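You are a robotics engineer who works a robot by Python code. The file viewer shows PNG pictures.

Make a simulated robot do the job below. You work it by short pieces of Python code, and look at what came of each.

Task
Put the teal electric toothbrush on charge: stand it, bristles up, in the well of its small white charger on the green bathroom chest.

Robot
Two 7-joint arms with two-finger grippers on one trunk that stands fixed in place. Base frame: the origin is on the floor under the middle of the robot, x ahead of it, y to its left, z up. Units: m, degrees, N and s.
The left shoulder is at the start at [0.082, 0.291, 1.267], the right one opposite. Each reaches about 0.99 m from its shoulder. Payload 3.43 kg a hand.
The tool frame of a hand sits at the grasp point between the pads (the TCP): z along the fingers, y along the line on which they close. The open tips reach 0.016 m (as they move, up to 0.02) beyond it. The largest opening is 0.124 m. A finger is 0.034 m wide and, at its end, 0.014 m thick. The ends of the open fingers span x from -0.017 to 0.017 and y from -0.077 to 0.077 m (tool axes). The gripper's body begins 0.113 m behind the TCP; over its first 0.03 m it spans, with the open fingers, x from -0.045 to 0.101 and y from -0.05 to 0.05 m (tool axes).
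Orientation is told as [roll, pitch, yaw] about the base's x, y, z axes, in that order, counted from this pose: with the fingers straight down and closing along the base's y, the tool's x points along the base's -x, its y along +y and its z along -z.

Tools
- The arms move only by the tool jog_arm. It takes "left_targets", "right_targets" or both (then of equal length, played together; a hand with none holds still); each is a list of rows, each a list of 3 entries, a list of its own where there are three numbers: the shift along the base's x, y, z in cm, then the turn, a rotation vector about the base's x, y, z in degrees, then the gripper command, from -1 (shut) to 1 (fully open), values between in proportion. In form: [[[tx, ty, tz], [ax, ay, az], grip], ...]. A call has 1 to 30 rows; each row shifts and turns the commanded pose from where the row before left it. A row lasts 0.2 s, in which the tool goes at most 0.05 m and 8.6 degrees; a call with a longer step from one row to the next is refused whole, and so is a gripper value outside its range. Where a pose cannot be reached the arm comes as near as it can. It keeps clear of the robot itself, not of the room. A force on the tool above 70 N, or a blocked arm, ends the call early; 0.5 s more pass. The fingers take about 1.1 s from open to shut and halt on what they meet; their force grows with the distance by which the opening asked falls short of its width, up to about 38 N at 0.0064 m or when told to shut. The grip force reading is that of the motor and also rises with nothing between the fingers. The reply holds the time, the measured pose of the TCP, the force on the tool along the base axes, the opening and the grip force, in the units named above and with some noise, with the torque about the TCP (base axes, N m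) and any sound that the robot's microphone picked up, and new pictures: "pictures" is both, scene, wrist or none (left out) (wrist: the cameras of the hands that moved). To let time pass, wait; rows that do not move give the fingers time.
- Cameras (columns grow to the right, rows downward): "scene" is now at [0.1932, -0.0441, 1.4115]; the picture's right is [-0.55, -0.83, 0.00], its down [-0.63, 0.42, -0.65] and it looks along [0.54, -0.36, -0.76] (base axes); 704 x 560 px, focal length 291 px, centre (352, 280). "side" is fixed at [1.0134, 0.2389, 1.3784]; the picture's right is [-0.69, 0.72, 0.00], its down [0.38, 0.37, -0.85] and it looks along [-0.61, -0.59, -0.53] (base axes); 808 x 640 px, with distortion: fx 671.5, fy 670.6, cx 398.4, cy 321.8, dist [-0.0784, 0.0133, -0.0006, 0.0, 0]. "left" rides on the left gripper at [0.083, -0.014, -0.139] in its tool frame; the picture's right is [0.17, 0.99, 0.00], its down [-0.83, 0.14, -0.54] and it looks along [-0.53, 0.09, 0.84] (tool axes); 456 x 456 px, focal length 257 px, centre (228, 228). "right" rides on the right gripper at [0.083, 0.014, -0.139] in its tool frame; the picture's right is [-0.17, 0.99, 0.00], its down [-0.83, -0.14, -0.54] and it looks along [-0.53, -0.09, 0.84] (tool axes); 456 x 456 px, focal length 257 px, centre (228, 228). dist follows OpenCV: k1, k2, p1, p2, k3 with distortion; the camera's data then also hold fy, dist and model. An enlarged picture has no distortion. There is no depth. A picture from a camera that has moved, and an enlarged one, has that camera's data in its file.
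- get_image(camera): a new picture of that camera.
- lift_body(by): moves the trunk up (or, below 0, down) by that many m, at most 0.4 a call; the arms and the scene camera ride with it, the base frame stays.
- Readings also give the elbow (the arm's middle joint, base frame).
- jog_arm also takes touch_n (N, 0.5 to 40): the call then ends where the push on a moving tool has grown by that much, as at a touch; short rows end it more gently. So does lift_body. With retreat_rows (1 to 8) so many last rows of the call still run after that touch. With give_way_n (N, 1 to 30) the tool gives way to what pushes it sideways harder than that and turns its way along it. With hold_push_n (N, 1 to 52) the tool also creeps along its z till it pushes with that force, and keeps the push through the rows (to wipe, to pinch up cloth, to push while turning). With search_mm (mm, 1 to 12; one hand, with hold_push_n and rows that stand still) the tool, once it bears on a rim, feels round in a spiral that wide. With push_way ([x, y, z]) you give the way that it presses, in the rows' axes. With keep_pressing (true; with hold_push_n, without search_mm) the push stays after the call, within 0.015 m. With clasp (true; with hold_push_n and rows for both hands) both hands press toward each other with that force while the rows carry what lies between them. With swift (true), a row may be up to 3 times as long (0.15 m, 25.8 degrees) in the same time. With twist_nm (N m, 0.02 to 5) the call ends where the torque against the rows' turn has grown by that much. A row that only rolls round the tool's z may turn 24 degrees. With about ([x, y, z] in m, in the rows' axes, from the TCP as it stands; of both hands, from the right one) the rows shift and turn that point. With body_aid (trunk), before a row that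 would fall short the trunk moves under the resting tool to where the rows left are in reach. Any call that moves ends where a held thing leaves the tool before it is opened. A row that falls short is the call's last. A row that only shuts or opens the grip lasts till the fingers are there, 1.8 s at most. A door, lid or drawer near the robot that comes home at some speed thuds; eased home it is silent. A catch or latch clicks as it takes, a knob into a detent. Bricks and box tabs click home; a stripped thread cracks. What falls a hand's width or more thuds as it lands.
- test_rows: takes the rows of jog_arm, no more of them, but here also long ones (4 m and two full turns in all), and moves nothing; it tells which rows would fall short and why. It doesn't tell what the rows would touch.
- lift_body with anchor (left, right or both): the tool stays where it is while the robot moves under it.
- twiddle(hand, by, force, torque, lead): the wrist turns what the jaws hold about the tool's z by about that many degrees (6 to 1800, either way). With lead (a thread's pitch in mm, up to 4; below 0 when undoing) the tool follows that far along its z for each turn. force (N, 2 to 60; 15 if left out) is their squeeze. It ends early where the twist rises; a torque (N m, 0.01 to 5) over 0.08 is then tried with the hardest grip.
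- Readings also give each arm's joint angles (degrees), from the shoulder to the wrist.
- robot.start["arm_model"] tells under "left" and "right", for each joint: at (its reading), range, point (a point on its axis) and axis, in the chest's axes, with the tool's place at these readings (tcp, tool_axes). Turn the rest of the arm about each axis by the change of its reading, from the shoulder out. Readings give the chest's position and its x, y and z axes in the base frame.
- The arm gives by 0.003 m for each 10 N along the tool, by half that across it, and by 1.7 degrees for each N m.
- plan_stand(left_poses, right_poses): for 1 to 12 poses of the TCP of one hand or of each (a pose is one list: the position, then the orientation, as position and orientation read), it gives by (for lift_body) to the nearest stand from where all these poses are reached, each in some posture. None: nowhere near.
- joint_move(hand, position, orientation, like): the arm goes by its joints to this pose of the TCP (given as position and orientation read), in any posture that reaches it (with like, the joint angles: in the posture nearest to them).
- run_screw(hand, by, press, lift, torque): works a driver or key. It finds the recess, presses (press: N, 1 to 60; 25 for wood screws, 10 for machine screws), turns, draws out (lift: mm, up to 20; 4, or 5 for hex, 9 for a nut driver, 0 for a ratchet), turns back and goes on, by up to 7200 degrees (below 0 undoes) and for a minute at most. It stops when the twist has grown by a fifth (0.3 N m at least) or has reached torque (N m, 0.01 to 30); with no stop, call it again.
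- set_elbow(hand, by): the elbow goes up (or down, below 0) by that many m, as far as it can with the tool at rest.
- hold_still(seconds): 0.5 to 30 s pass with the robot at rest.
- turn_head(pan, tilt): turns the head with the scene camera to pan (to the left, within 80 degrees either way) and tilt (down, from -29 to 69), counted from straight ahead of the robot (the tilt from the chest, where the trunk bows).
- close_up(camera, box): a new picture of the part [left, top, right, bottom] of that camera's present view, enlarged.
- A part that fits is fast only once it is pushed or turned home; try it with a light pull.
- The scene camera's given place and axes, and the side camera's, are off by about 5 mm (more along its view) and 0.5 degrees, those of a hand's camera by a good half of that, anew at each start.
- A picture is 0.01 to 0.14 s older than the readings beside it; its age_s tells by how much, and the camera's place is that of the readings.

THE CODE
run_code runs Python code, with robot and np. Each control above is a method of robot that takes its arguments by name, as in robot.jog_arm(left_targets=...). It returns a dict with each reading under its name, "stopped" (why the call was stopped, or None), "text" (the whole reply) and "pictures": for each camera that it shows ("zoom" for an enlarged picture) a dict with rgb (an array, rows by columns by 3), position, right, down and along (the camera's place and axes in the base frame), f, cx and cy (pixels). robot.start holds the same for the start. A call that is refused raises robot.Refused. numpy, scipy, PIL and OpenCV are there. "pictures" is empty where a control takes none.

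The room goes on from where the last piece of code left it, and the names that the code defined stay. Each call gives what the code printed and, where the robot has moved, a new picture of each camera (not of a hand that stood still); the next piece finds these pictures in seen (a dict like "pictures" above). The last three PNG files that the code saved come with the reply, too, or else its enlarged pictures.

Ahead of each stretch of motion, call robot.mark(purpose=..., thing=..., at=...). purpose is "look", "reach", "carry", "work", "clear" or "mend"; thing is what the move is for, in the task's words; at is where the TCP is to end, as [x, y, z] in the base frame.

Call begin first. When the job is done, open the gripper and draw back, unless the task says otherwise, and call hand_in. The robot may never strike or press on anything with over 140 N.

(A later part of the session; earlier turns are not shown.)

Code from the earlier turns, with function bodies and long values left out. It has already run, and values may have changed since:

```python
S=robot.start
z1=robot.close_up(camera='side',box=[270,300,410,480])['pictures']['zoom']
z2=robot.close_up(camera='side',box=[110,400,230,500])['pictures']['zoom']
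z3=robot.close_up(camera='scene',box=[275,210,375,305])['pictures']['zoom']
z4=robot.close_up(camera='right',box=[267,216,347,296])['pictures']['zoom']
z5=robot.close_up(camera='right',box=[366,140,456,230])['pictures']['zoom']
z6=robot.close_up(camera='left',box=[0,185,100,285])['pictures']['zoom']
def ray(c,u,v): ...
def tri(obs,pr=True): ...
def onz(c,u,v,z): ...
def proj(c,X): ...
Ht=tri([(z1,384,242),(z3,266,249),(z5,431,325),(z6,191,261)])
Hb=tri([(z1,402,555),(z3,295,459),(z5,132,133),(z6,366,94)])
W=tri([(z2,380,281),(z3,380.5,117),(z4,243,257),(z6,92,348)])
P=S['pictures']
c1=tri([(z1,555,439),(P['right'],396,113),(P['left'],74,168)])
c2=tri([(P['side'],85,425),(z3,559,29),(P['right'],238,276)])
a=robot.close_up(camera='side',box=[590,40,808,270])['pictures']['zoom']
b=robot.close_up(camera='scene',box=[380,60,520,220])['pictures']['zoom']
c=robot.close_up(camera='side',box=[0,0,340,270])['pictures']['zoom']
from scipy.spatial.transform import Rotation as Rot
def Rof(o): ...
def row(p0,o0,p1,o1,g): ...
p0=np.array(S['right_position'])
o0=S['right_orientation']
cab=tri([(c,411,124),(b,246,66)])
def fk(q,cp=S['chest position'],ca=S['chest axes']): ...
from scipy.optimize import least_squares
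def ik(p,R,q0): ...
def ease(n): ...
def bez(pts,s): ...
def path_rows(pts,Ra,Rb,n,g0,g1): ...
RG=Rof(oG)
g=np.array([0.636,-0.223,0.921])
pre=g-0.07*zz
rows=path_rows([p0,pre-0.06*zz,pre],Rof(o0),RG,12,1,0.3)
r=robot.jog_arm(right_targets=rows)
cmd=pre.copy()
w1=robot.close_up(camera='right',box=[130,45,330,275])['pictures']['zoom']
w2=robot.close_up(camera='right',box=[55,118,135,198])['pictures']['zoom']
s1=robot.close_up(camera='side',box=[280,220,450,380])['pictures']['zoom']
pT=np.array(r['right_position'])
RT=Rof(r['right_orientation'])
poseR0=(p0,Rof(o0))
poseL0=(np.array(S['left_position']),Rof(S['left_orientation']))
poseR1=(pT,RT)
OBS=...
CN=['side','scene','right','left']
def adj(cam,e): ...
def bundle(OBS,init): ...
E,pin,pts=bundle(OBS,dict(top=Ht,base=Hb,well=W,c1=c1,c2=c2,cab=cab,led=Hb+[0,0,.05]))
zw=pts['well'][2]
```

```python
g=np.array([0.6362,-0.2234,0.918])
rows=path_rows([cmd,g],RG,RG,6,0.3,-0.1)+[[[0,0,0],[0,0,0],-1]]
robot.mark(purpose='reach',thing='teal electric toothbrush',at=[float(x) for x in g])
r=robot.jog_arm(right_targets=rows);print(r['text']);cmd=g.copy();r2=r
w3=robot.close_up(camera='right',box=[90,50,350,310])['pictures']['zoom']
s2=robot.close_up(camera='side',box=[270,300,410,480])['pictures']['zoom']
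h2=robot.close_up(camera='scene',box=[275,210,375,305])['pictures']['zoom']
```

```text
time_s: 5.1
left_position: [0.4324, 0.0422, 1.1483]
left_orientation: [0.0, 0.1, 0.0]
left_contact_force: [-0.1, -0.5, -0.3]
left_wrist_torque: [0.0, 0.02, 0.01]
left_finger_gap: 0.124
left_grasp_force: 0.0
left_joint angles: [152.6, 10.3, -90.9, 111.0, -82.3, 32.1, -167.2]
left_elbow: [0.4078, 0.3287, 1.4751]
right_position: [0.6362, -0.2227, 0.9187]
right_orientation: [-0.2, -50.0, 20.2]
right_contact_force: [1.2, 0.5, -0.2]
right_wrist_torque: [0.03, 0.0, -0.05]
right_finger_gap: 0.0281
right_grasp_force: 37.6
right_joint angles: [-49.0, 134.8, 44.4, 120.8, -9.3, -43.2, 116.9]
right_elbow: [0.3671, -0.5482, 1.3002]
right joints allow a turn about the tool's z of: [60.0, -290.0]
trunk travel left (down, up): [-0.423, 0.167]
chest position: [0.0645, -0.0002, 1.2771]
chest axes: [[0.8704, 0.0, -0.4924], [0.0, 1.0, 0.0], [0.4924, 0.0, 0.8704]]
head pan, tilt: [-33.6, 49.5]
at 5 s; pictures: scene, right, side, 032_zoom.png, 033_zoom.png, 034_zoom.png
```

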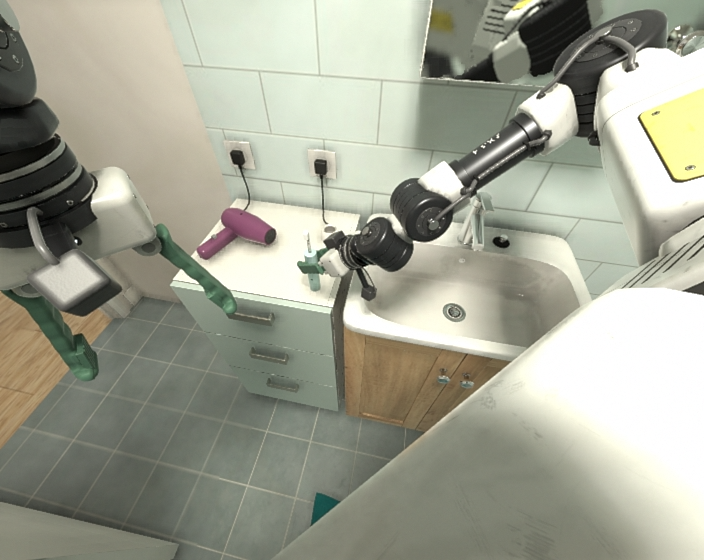

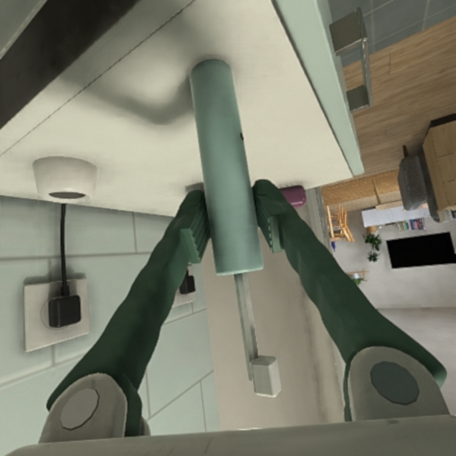

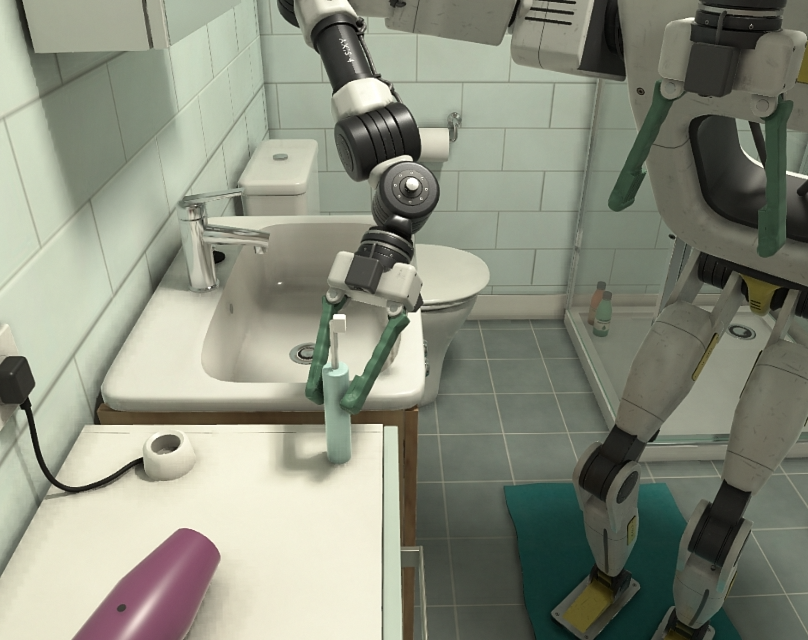

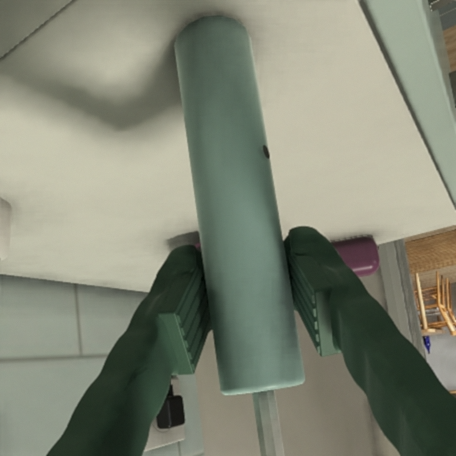

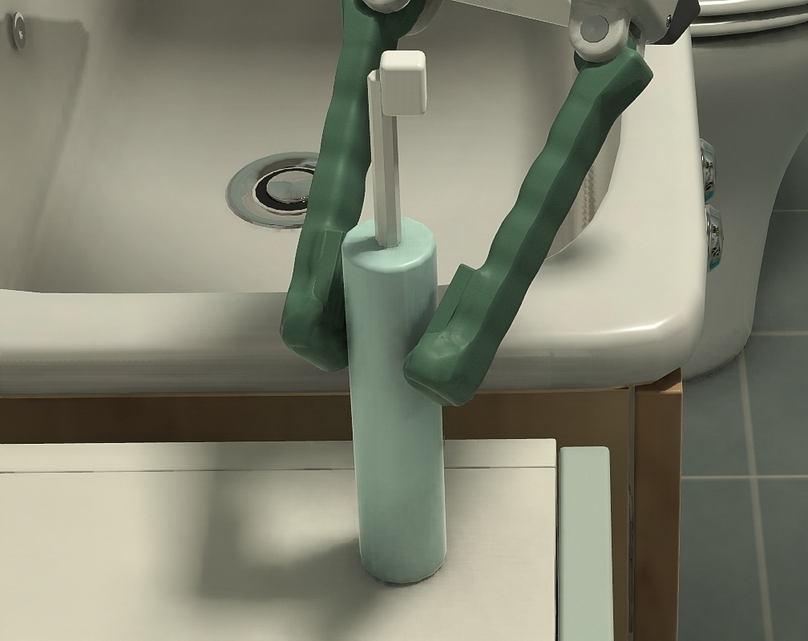

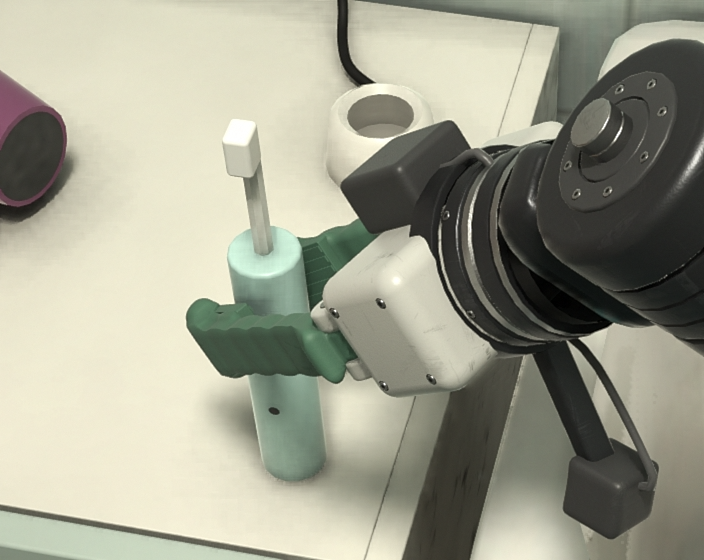

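```python
oC=[0,-50,6];RC=Rof(oC)
off=np.r_[(np.array(r2['right_position'])-pts['base'])[:2],0]
ov=np.r_[pts['well'][:2],g[2]+0.047]+off
rows=path_rows([cmd,cmd+[0,0,0.075],ov+[-0.015,0.013,0.045],ov],RG,RC,14,-1,-1)
print(np.cumsum([x[0] for x in rows],0).round(1))
t=robot.test_rows(right_targets=rows)['text'];print(t)
if 'every row' in t:
    robot.mark(purpose='carry',thing='teal electric toothbrush',at=[float(ov[0]),float(ov[1]),0.927])
    r=robot.jog_arm(right_targets=rows);print(r['text']);cmd=ov.copy();r3=r
    w4=robot.close_up(camera='right',box=[140,0,280,140])['pictures']['zoom']
    s3=robot.close_up(camera='side',box=[110,385,230,490])['pictures']['zoom']
    h3=robot.close_up(camera='scene',box=[280,160,380,255])['pictures']['zoom']
```

```text
[[  0.   -0.    0.8]
 [  0.3  -0.3   1.8]
 [  0.8  -0.7   3. ]
 [  1.8  -1.6   4.2]
 [  3.2  -2.8   5.3]
 [  4.9  -4.4   6.2]
 [  6.8  -6.1   6.9]
 [  8.8  -7.9   7.1]
 [ 10.6  -9.5   7.1]
 [ 12.2 -10.9   6.8]
 [ 13.3 -12.    6.3]
 [ 14.1 -12.7   5.7]
 [ 14.6 -13.1   5.1]
 [ 14.8 -13.2   4.7]]
every row is in reach
time_s: 8.3
left_position: [0.4326, 0.0421, 1.1482]
left_orientation: [0.0, 0.1, 0.0]
left_contact_force: [-0.9, 0.3, 0.2]
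left_wrist_torque: [0.01, 0.04, -0.01]
left_finger_gap: 0.124
left_grasp_force: 0.0
left_joint angles: [152.6, 10.2, -90.9, 111.0, -82.3, 32.1, -167.2]
left_elbow: [0.4078, 0.3287, 1.4751]
right_position: [0.7843, -0.3561, 0.9642]
right_orientation: [0.0, -49.9, 6.2]
right_contact_force: [-0.6, 0.4, -0.3]
right_wrist_torque: [-0.01, -0.01, -0.02]
right_finger_gap: 0.0281
right_grasp_force: 38.1
right_joint angles: [-43.9, 135.3, 46.2, 95.8, -19.2, -24.7, 127.1]
right_elbow: [0.3661, -0.5463, 1.3278]
right joints allow a turn about the tool's z of: [60.0, -310.0]
trunk travel left (down, up): [-0.423, 0.167]
chest position: [0.0647, -0.0004, 1.2771]
chest axes: [[0.8703, 0.0001, -0.4926], [0.0, 1.0, 0.0001], [0.4926, -0.0001, 0.8703]]
head pan, tilt: [-33.6, 49.5]
at 8 s; pictures: scene, right, side, 038_zoom.png, 039_zoom.png, 040_zoom.png
```

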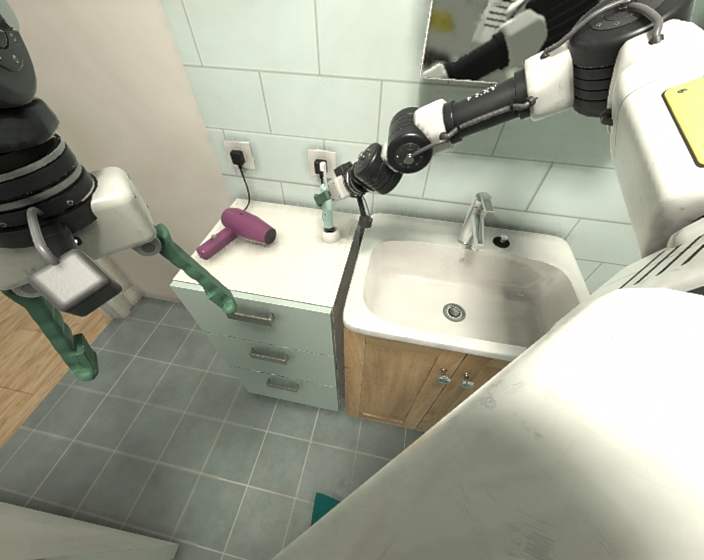

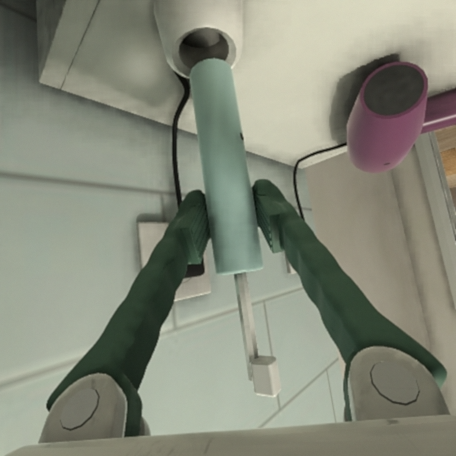

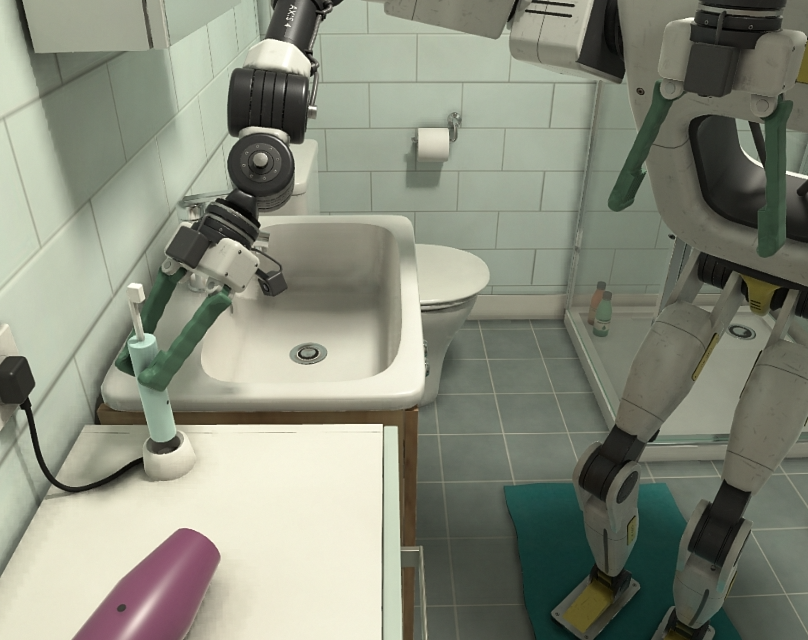

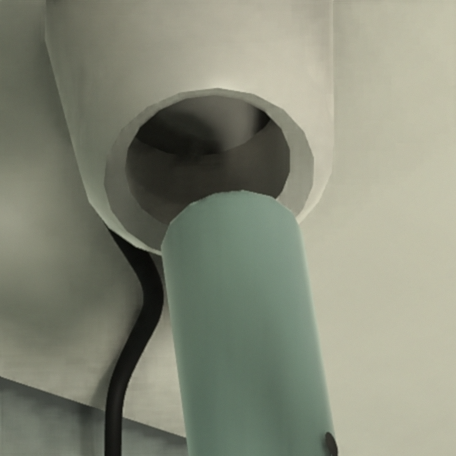

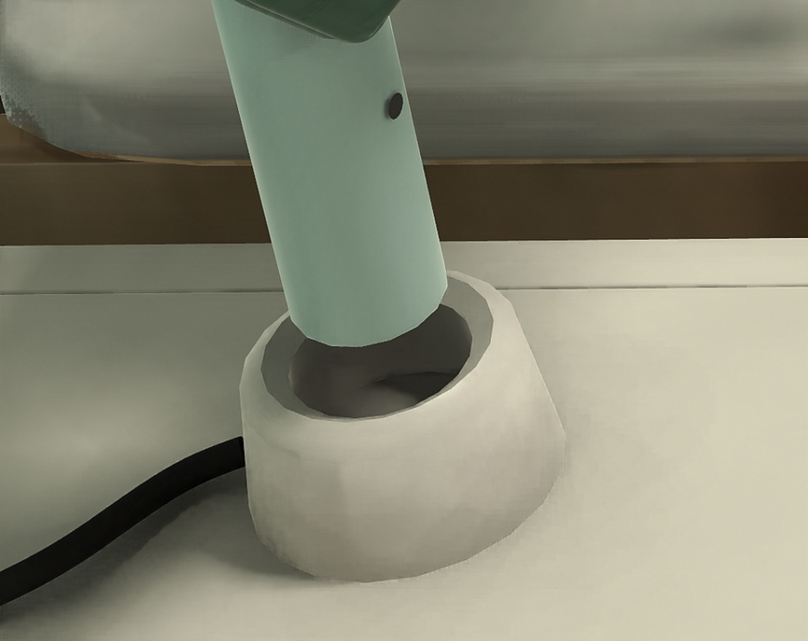

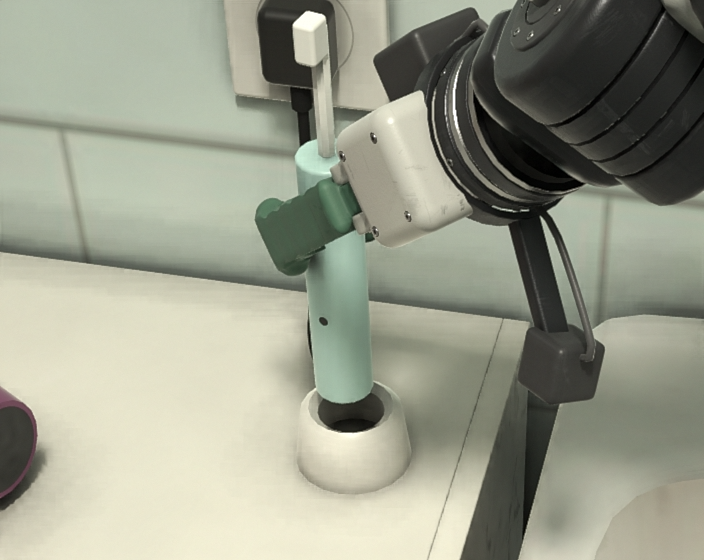

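```python
A_,B_,C_=adj(w4,E['right']),adj(s3,E['side']),adj(h3,E['scene'])
def circ(obs,x0):
    def f(x):
        return np.concatenate([[ (np.linalg.norm(onz(cam,u,v,x[2])[:2]-x[:2])-x[3])*1000 for u,v in uv] for cam,uv in obs])
    s=least_squares(f,x0,x_scale=1e-3);print(s.x.round(4),'rms',np.sqrt((s.fun**2).mean()).round(2));return s.x
fo=[(A_,[(162,246),(171,222),(190,203),(216,193),(243,190),(270,197),(291,210)]),(B_,[(291,320),(307,339),(333,346),(365,346),(396,337),(422,322),(441,303),(447,285)]),(C_,[(317,390),(328,400),(343,404),(360,399),(372,387)])]
wo=[(A_,[(126,172),(129,148),(141,125),(163,107),(188,98),(216,95),(244,100),(268,115),(285,137),(290,160),(286,184),(134,196),(150,215)]),(B_,[(289,378),(295,397),(312,411),(339,418),(372,417),(406,408),(438,391),(461,370),(472,343),(465,322),(294,354)]),(C_,[(318,410),(327,426),(352,432),(374,425),(384,409)])]
cf=circ(fo,[.783,-.356,.868,.014]);cw=circ(wo,[.783,-.356,.852,.0166])
print('foot - well mm',((cf-cw)*1000).round(1))
tp=tri([(adj(seen['side'],E['side']),142,339),(C_,326,157),(adj(seen['right'],E['right']),239,269)])
print('axis',(tp-cf[:3]).round(4))
```

```text
[ 0.7833 -0.3541  0.8696  0.0141] rms 0.25
[ 0.783  -0.3568  0.8523  0.0168] rms 0.2
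foot - well mm [ 0.3  2.7 17.3 -2.7]
[ 0.7822 -0.3533  0.997 ] [array([-0.6, -0.6,  1.2]), array([0.5, 0.8, 0.2]), array([ 0. , -0.2, -1.4])]
axis [-0.0011  0.0008  0.1274]
at 8 s; pictures: none, as the robot has not moved
```

```python
from scipy.optimize import brentq
zf=[brentq(lambda z:np.linalg.norm(onz(cam,u,v,z)[:2]-cw[:2])-cw[3],0.80,0.845) for cam,u,v in [(adj(z2,E['side']),420,295),(adj(z3,E['scene']),381,124),(adj(z4,E['right']),240,257),(A_,200,155)]]
print('floor',np.round(zf,4));drop=100*(cf[2]-np.median(zf));print(drop)
rows=[[[0,-0.14,-0.35],[0,0,0],-1],[[0,-0.14,-0.4],[0,0,0],-1]]
rest=drop-0.75-0.3;n=int(np.ceil(rest/0.42))
rows+=[[[0,0,-float(rest/n)],[0,0,0],-1]]*n+[[[0,0,-0.1],[0,0,0],-1]]*8
r=robot.jog_arm(right_targets=rows,touch_n=4);print(r['text']);r4=r
w5=robot.close_up(camera='right',box=[130,20,300,190])['pictures']['zoom']
s4=robot.close_up(camera='side',box=[110,385,230,490])['pictures']['zoom']
h4=robot.close_up(camera='scene',box=[280,160,380,255])['pictures']['zoom']
```

```text
floor [0.8334 0.8334 0.8335 0.8331]
3.616394078446261
time_s: 12.6
left_position: [0.4323, 0.0423, 1.1483]
left_orientation: [0.0, 0.1, 0.0]
left_contact_force: [0.1, 0.5, -0.1]
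left_wrist_torque: [0.01, -0.01, 0.0]
left_finger_gap: 0.124
left_grasp_force: 0.0
left_joint angles: [152.5, 10.3, -90.9, 111.0, -82.3, 32.1, -167.2]
left_elbow: [0.4078, 0.3287, 1.4751]
right_position: [0.7842, -0.3594, 0.9262]
right_orientation: [0.0, -49.9, 6.2]
right_contact_force: [1.0, 0.1, -0.5]
right_wrist_torque: [0.04, -0.05, 0.0]
right_finger_gap: 0.0281
right_grasp_force: 37.8
right_joint angles: [-48.4, 136.1, 45.2, 93.4, -14.3, -25.7, 125.1]
right_elbow: [0.3707, -0.5442, 1.3047]
right joints allow a turn about the tool's z of: [60.0, -310.0]
trunk travel left (down, up): [-0.422, 0.168]
chest position: [0.0644, -0.0002, 1.2771]
chest axes: [[0.8704, 0.0, -0.4923], [0.0, 1.0, 0.0], [0.4923, 0.0, 0.8704]]
head pan, tilt: [-33.6, 49.5]
stopped in row 17 (right hand): the force on the tool changed by as much as was asked; the commanded pose now lies on the row's line, as far along as the tool got
at 13 s; pictures: scene, right, side, 043_zoom.png, 044_zoom.png, 045_zoom.png
```

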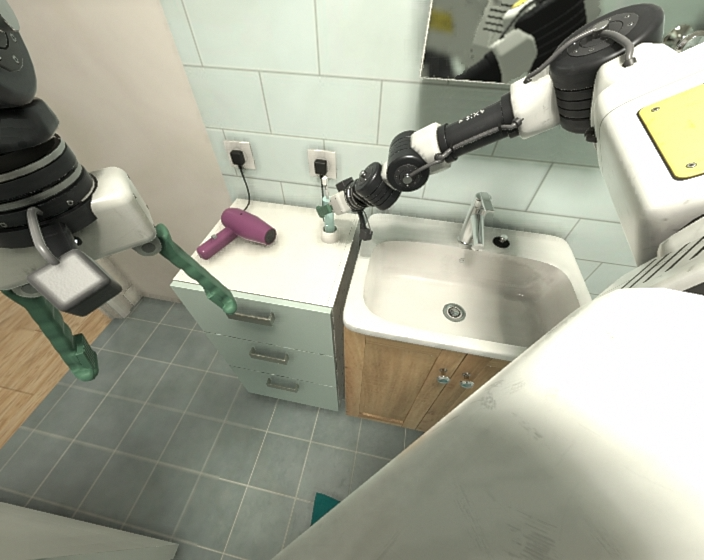

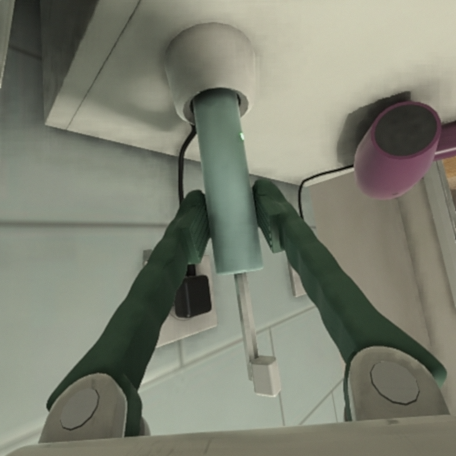

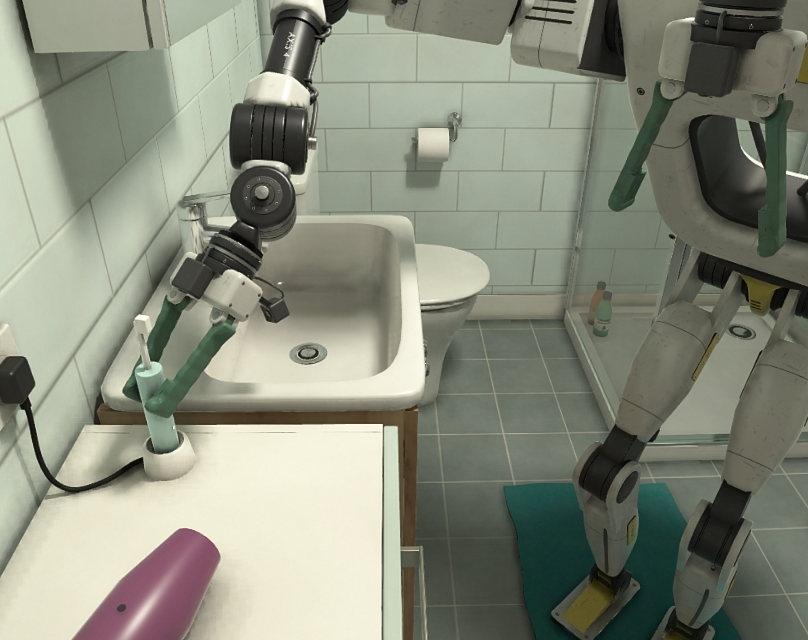

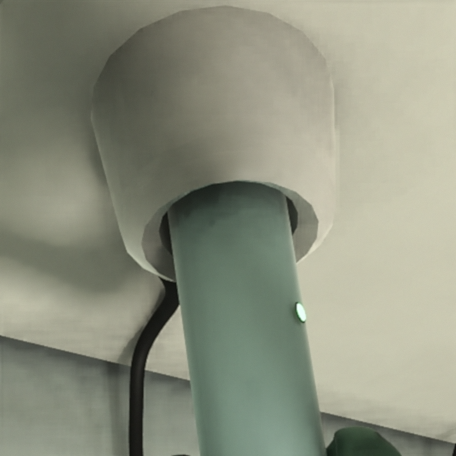

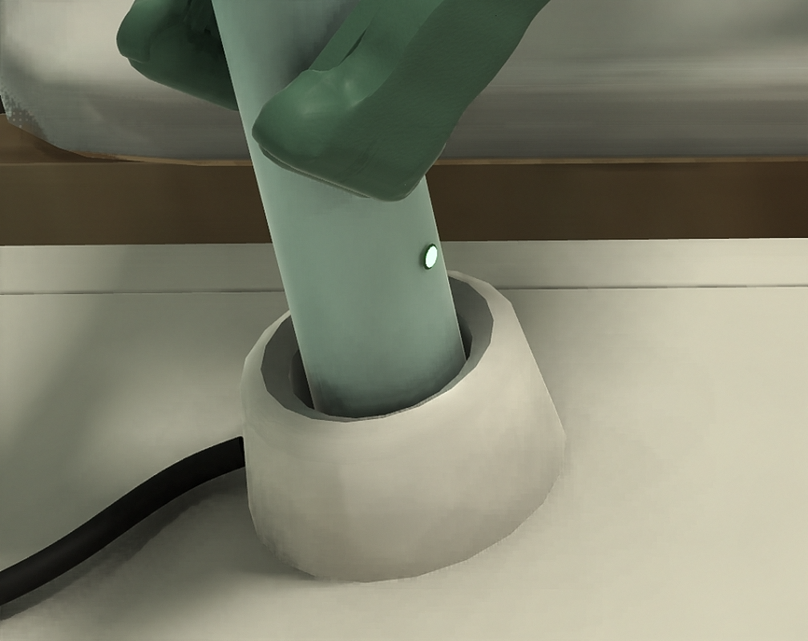

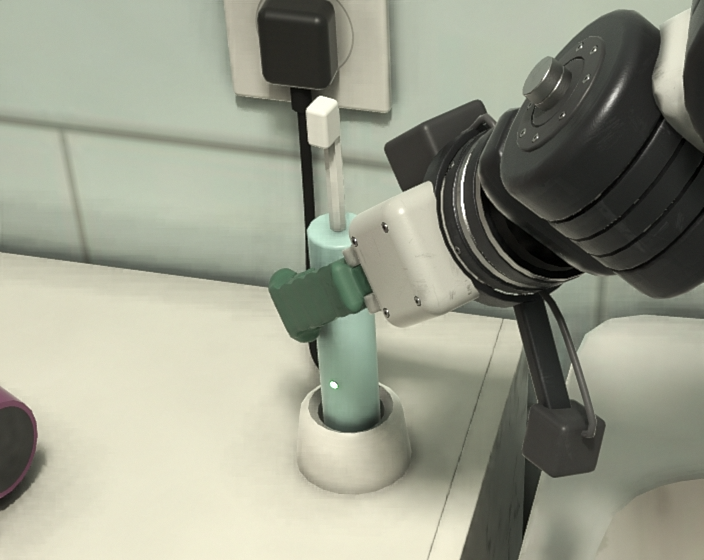

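```python
pc=np.array(r['right_position']);end=pc+[-0.15,0.03,0.085]
rows=[[[0,0,0],[0,0,0],0.2]]+path_rows([pc,pc+[-0.10,-0.011,0.06],end],RC,RC,9,0.2,1)
t=robot.test_rows(right_targets=rows)['text'];print(t)
if 'every row' in t:
    robot.mark(purpose='clear',thing='teal electric toothbrush',at=[float(x) for x in end])
    r=robot.jog_arm(right_targets=rows);print(r['text'])
    s5=robot.close_up(camera='side',box=[70,300,270,495])['pictures']['zoom']
    h5=robot.close_up(camera='right',box=[90,40,330,280])['pictures']['zoom']
```

```text
every row is in reach
time_s: 15.4
left_position: [0.4323, 0.0423, 1.1483]
left_orientation: [0.0, 0.1, 0.1]
left_contact_force: [0.5, -0.4, 0.8]
left_wrist_torque: [0.02, 0.01, 0.03]
left_finger_gap: 0.124
left_grasp_force: 0.0
left_joint angles: [152.5, 10.3, -90.9, 111.0, -82.3, 32.1, -167.2]
left_elbow: [0.4078, 0.3287, 1.4751]
right_position: [0.6331, -0.3277, 1.0106]
right_orientation: [0.1, -49.9, 6.0]
right_contact_force: [0.4, -0.1, 0.1]
right_wrist_torque: [-0.02, -0.01, -0.04]
right_finger_gap: 0.1237
right_grasp_force: 0.1
right_joint angles: [-31.5, 124.3, 43.7, 127.9, -32.2, -41.5, 137.6]
right_elbow: [0.2977, -0.5965, 1.3575]
right joints allow a turn about the tool's z of: [30.0, -310.0]
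trunk travel left (down, up): [-0.422, 0.168]
chest position: [0.0644, -0.0001, 1.2772]
chest axes: [[0.8704, -0.0001, -0.4923], [0.0, 1.0, -0.0001], [0.4923, 0.0001, 0.8704]]
head pan, tilt: [-33.6, 49.5]
at 15 s; pictures: scene, right, side, 049_zoom.png, 050_zoom.png
```

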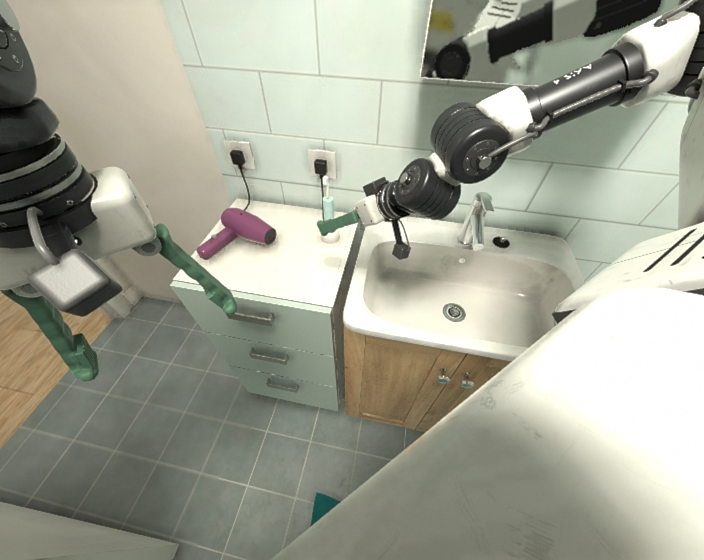

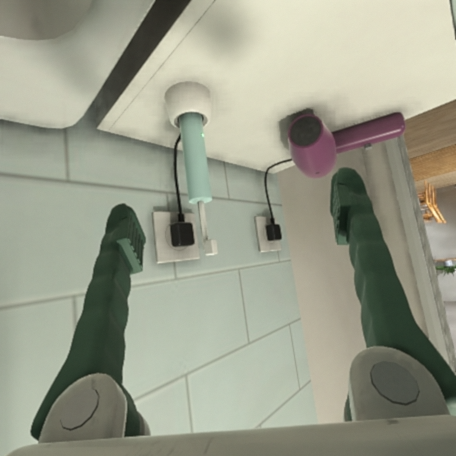

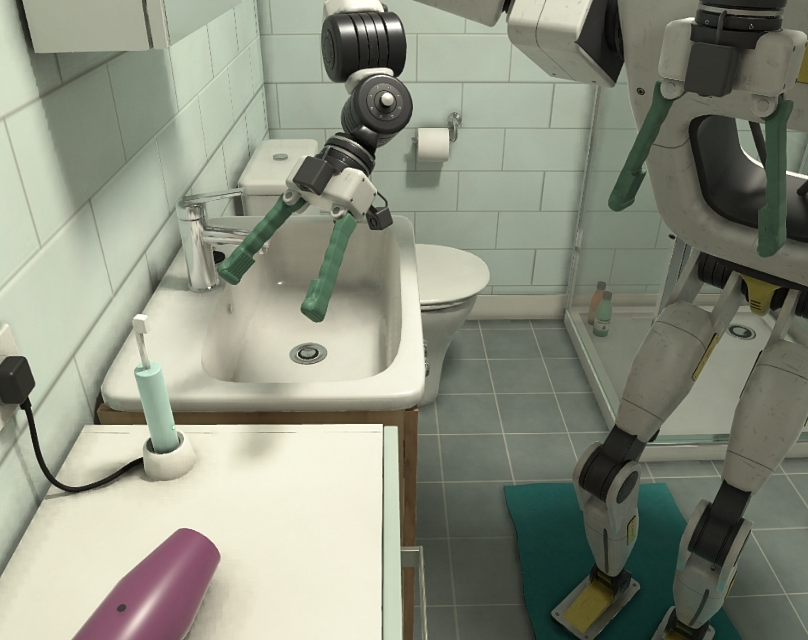

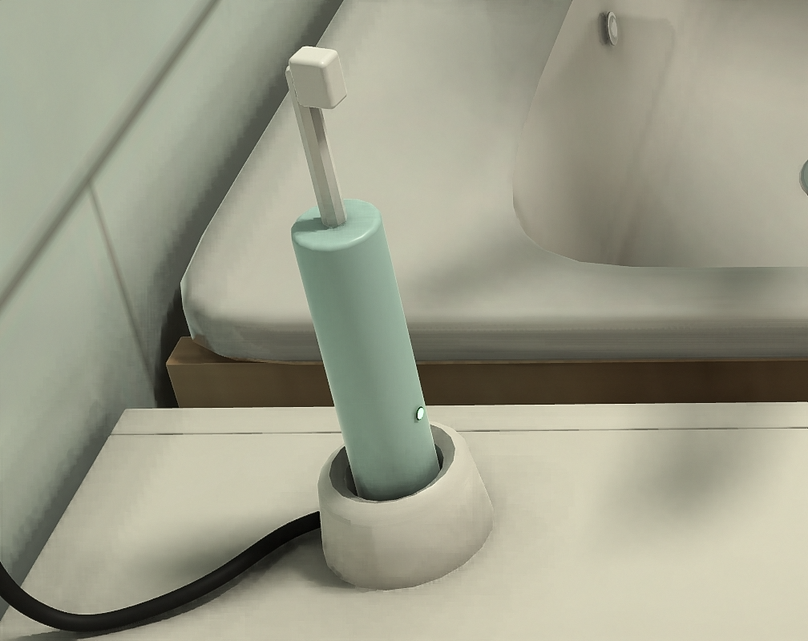

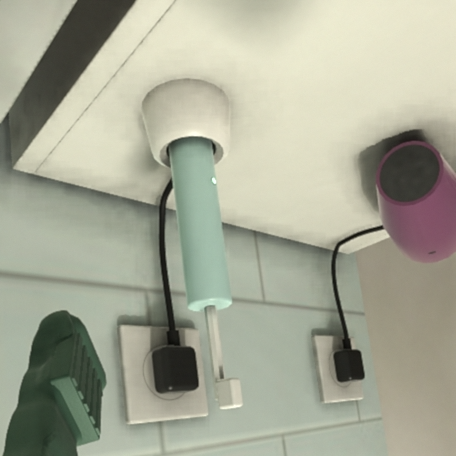

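Request:
hand_in()

```text
Handed in.
```

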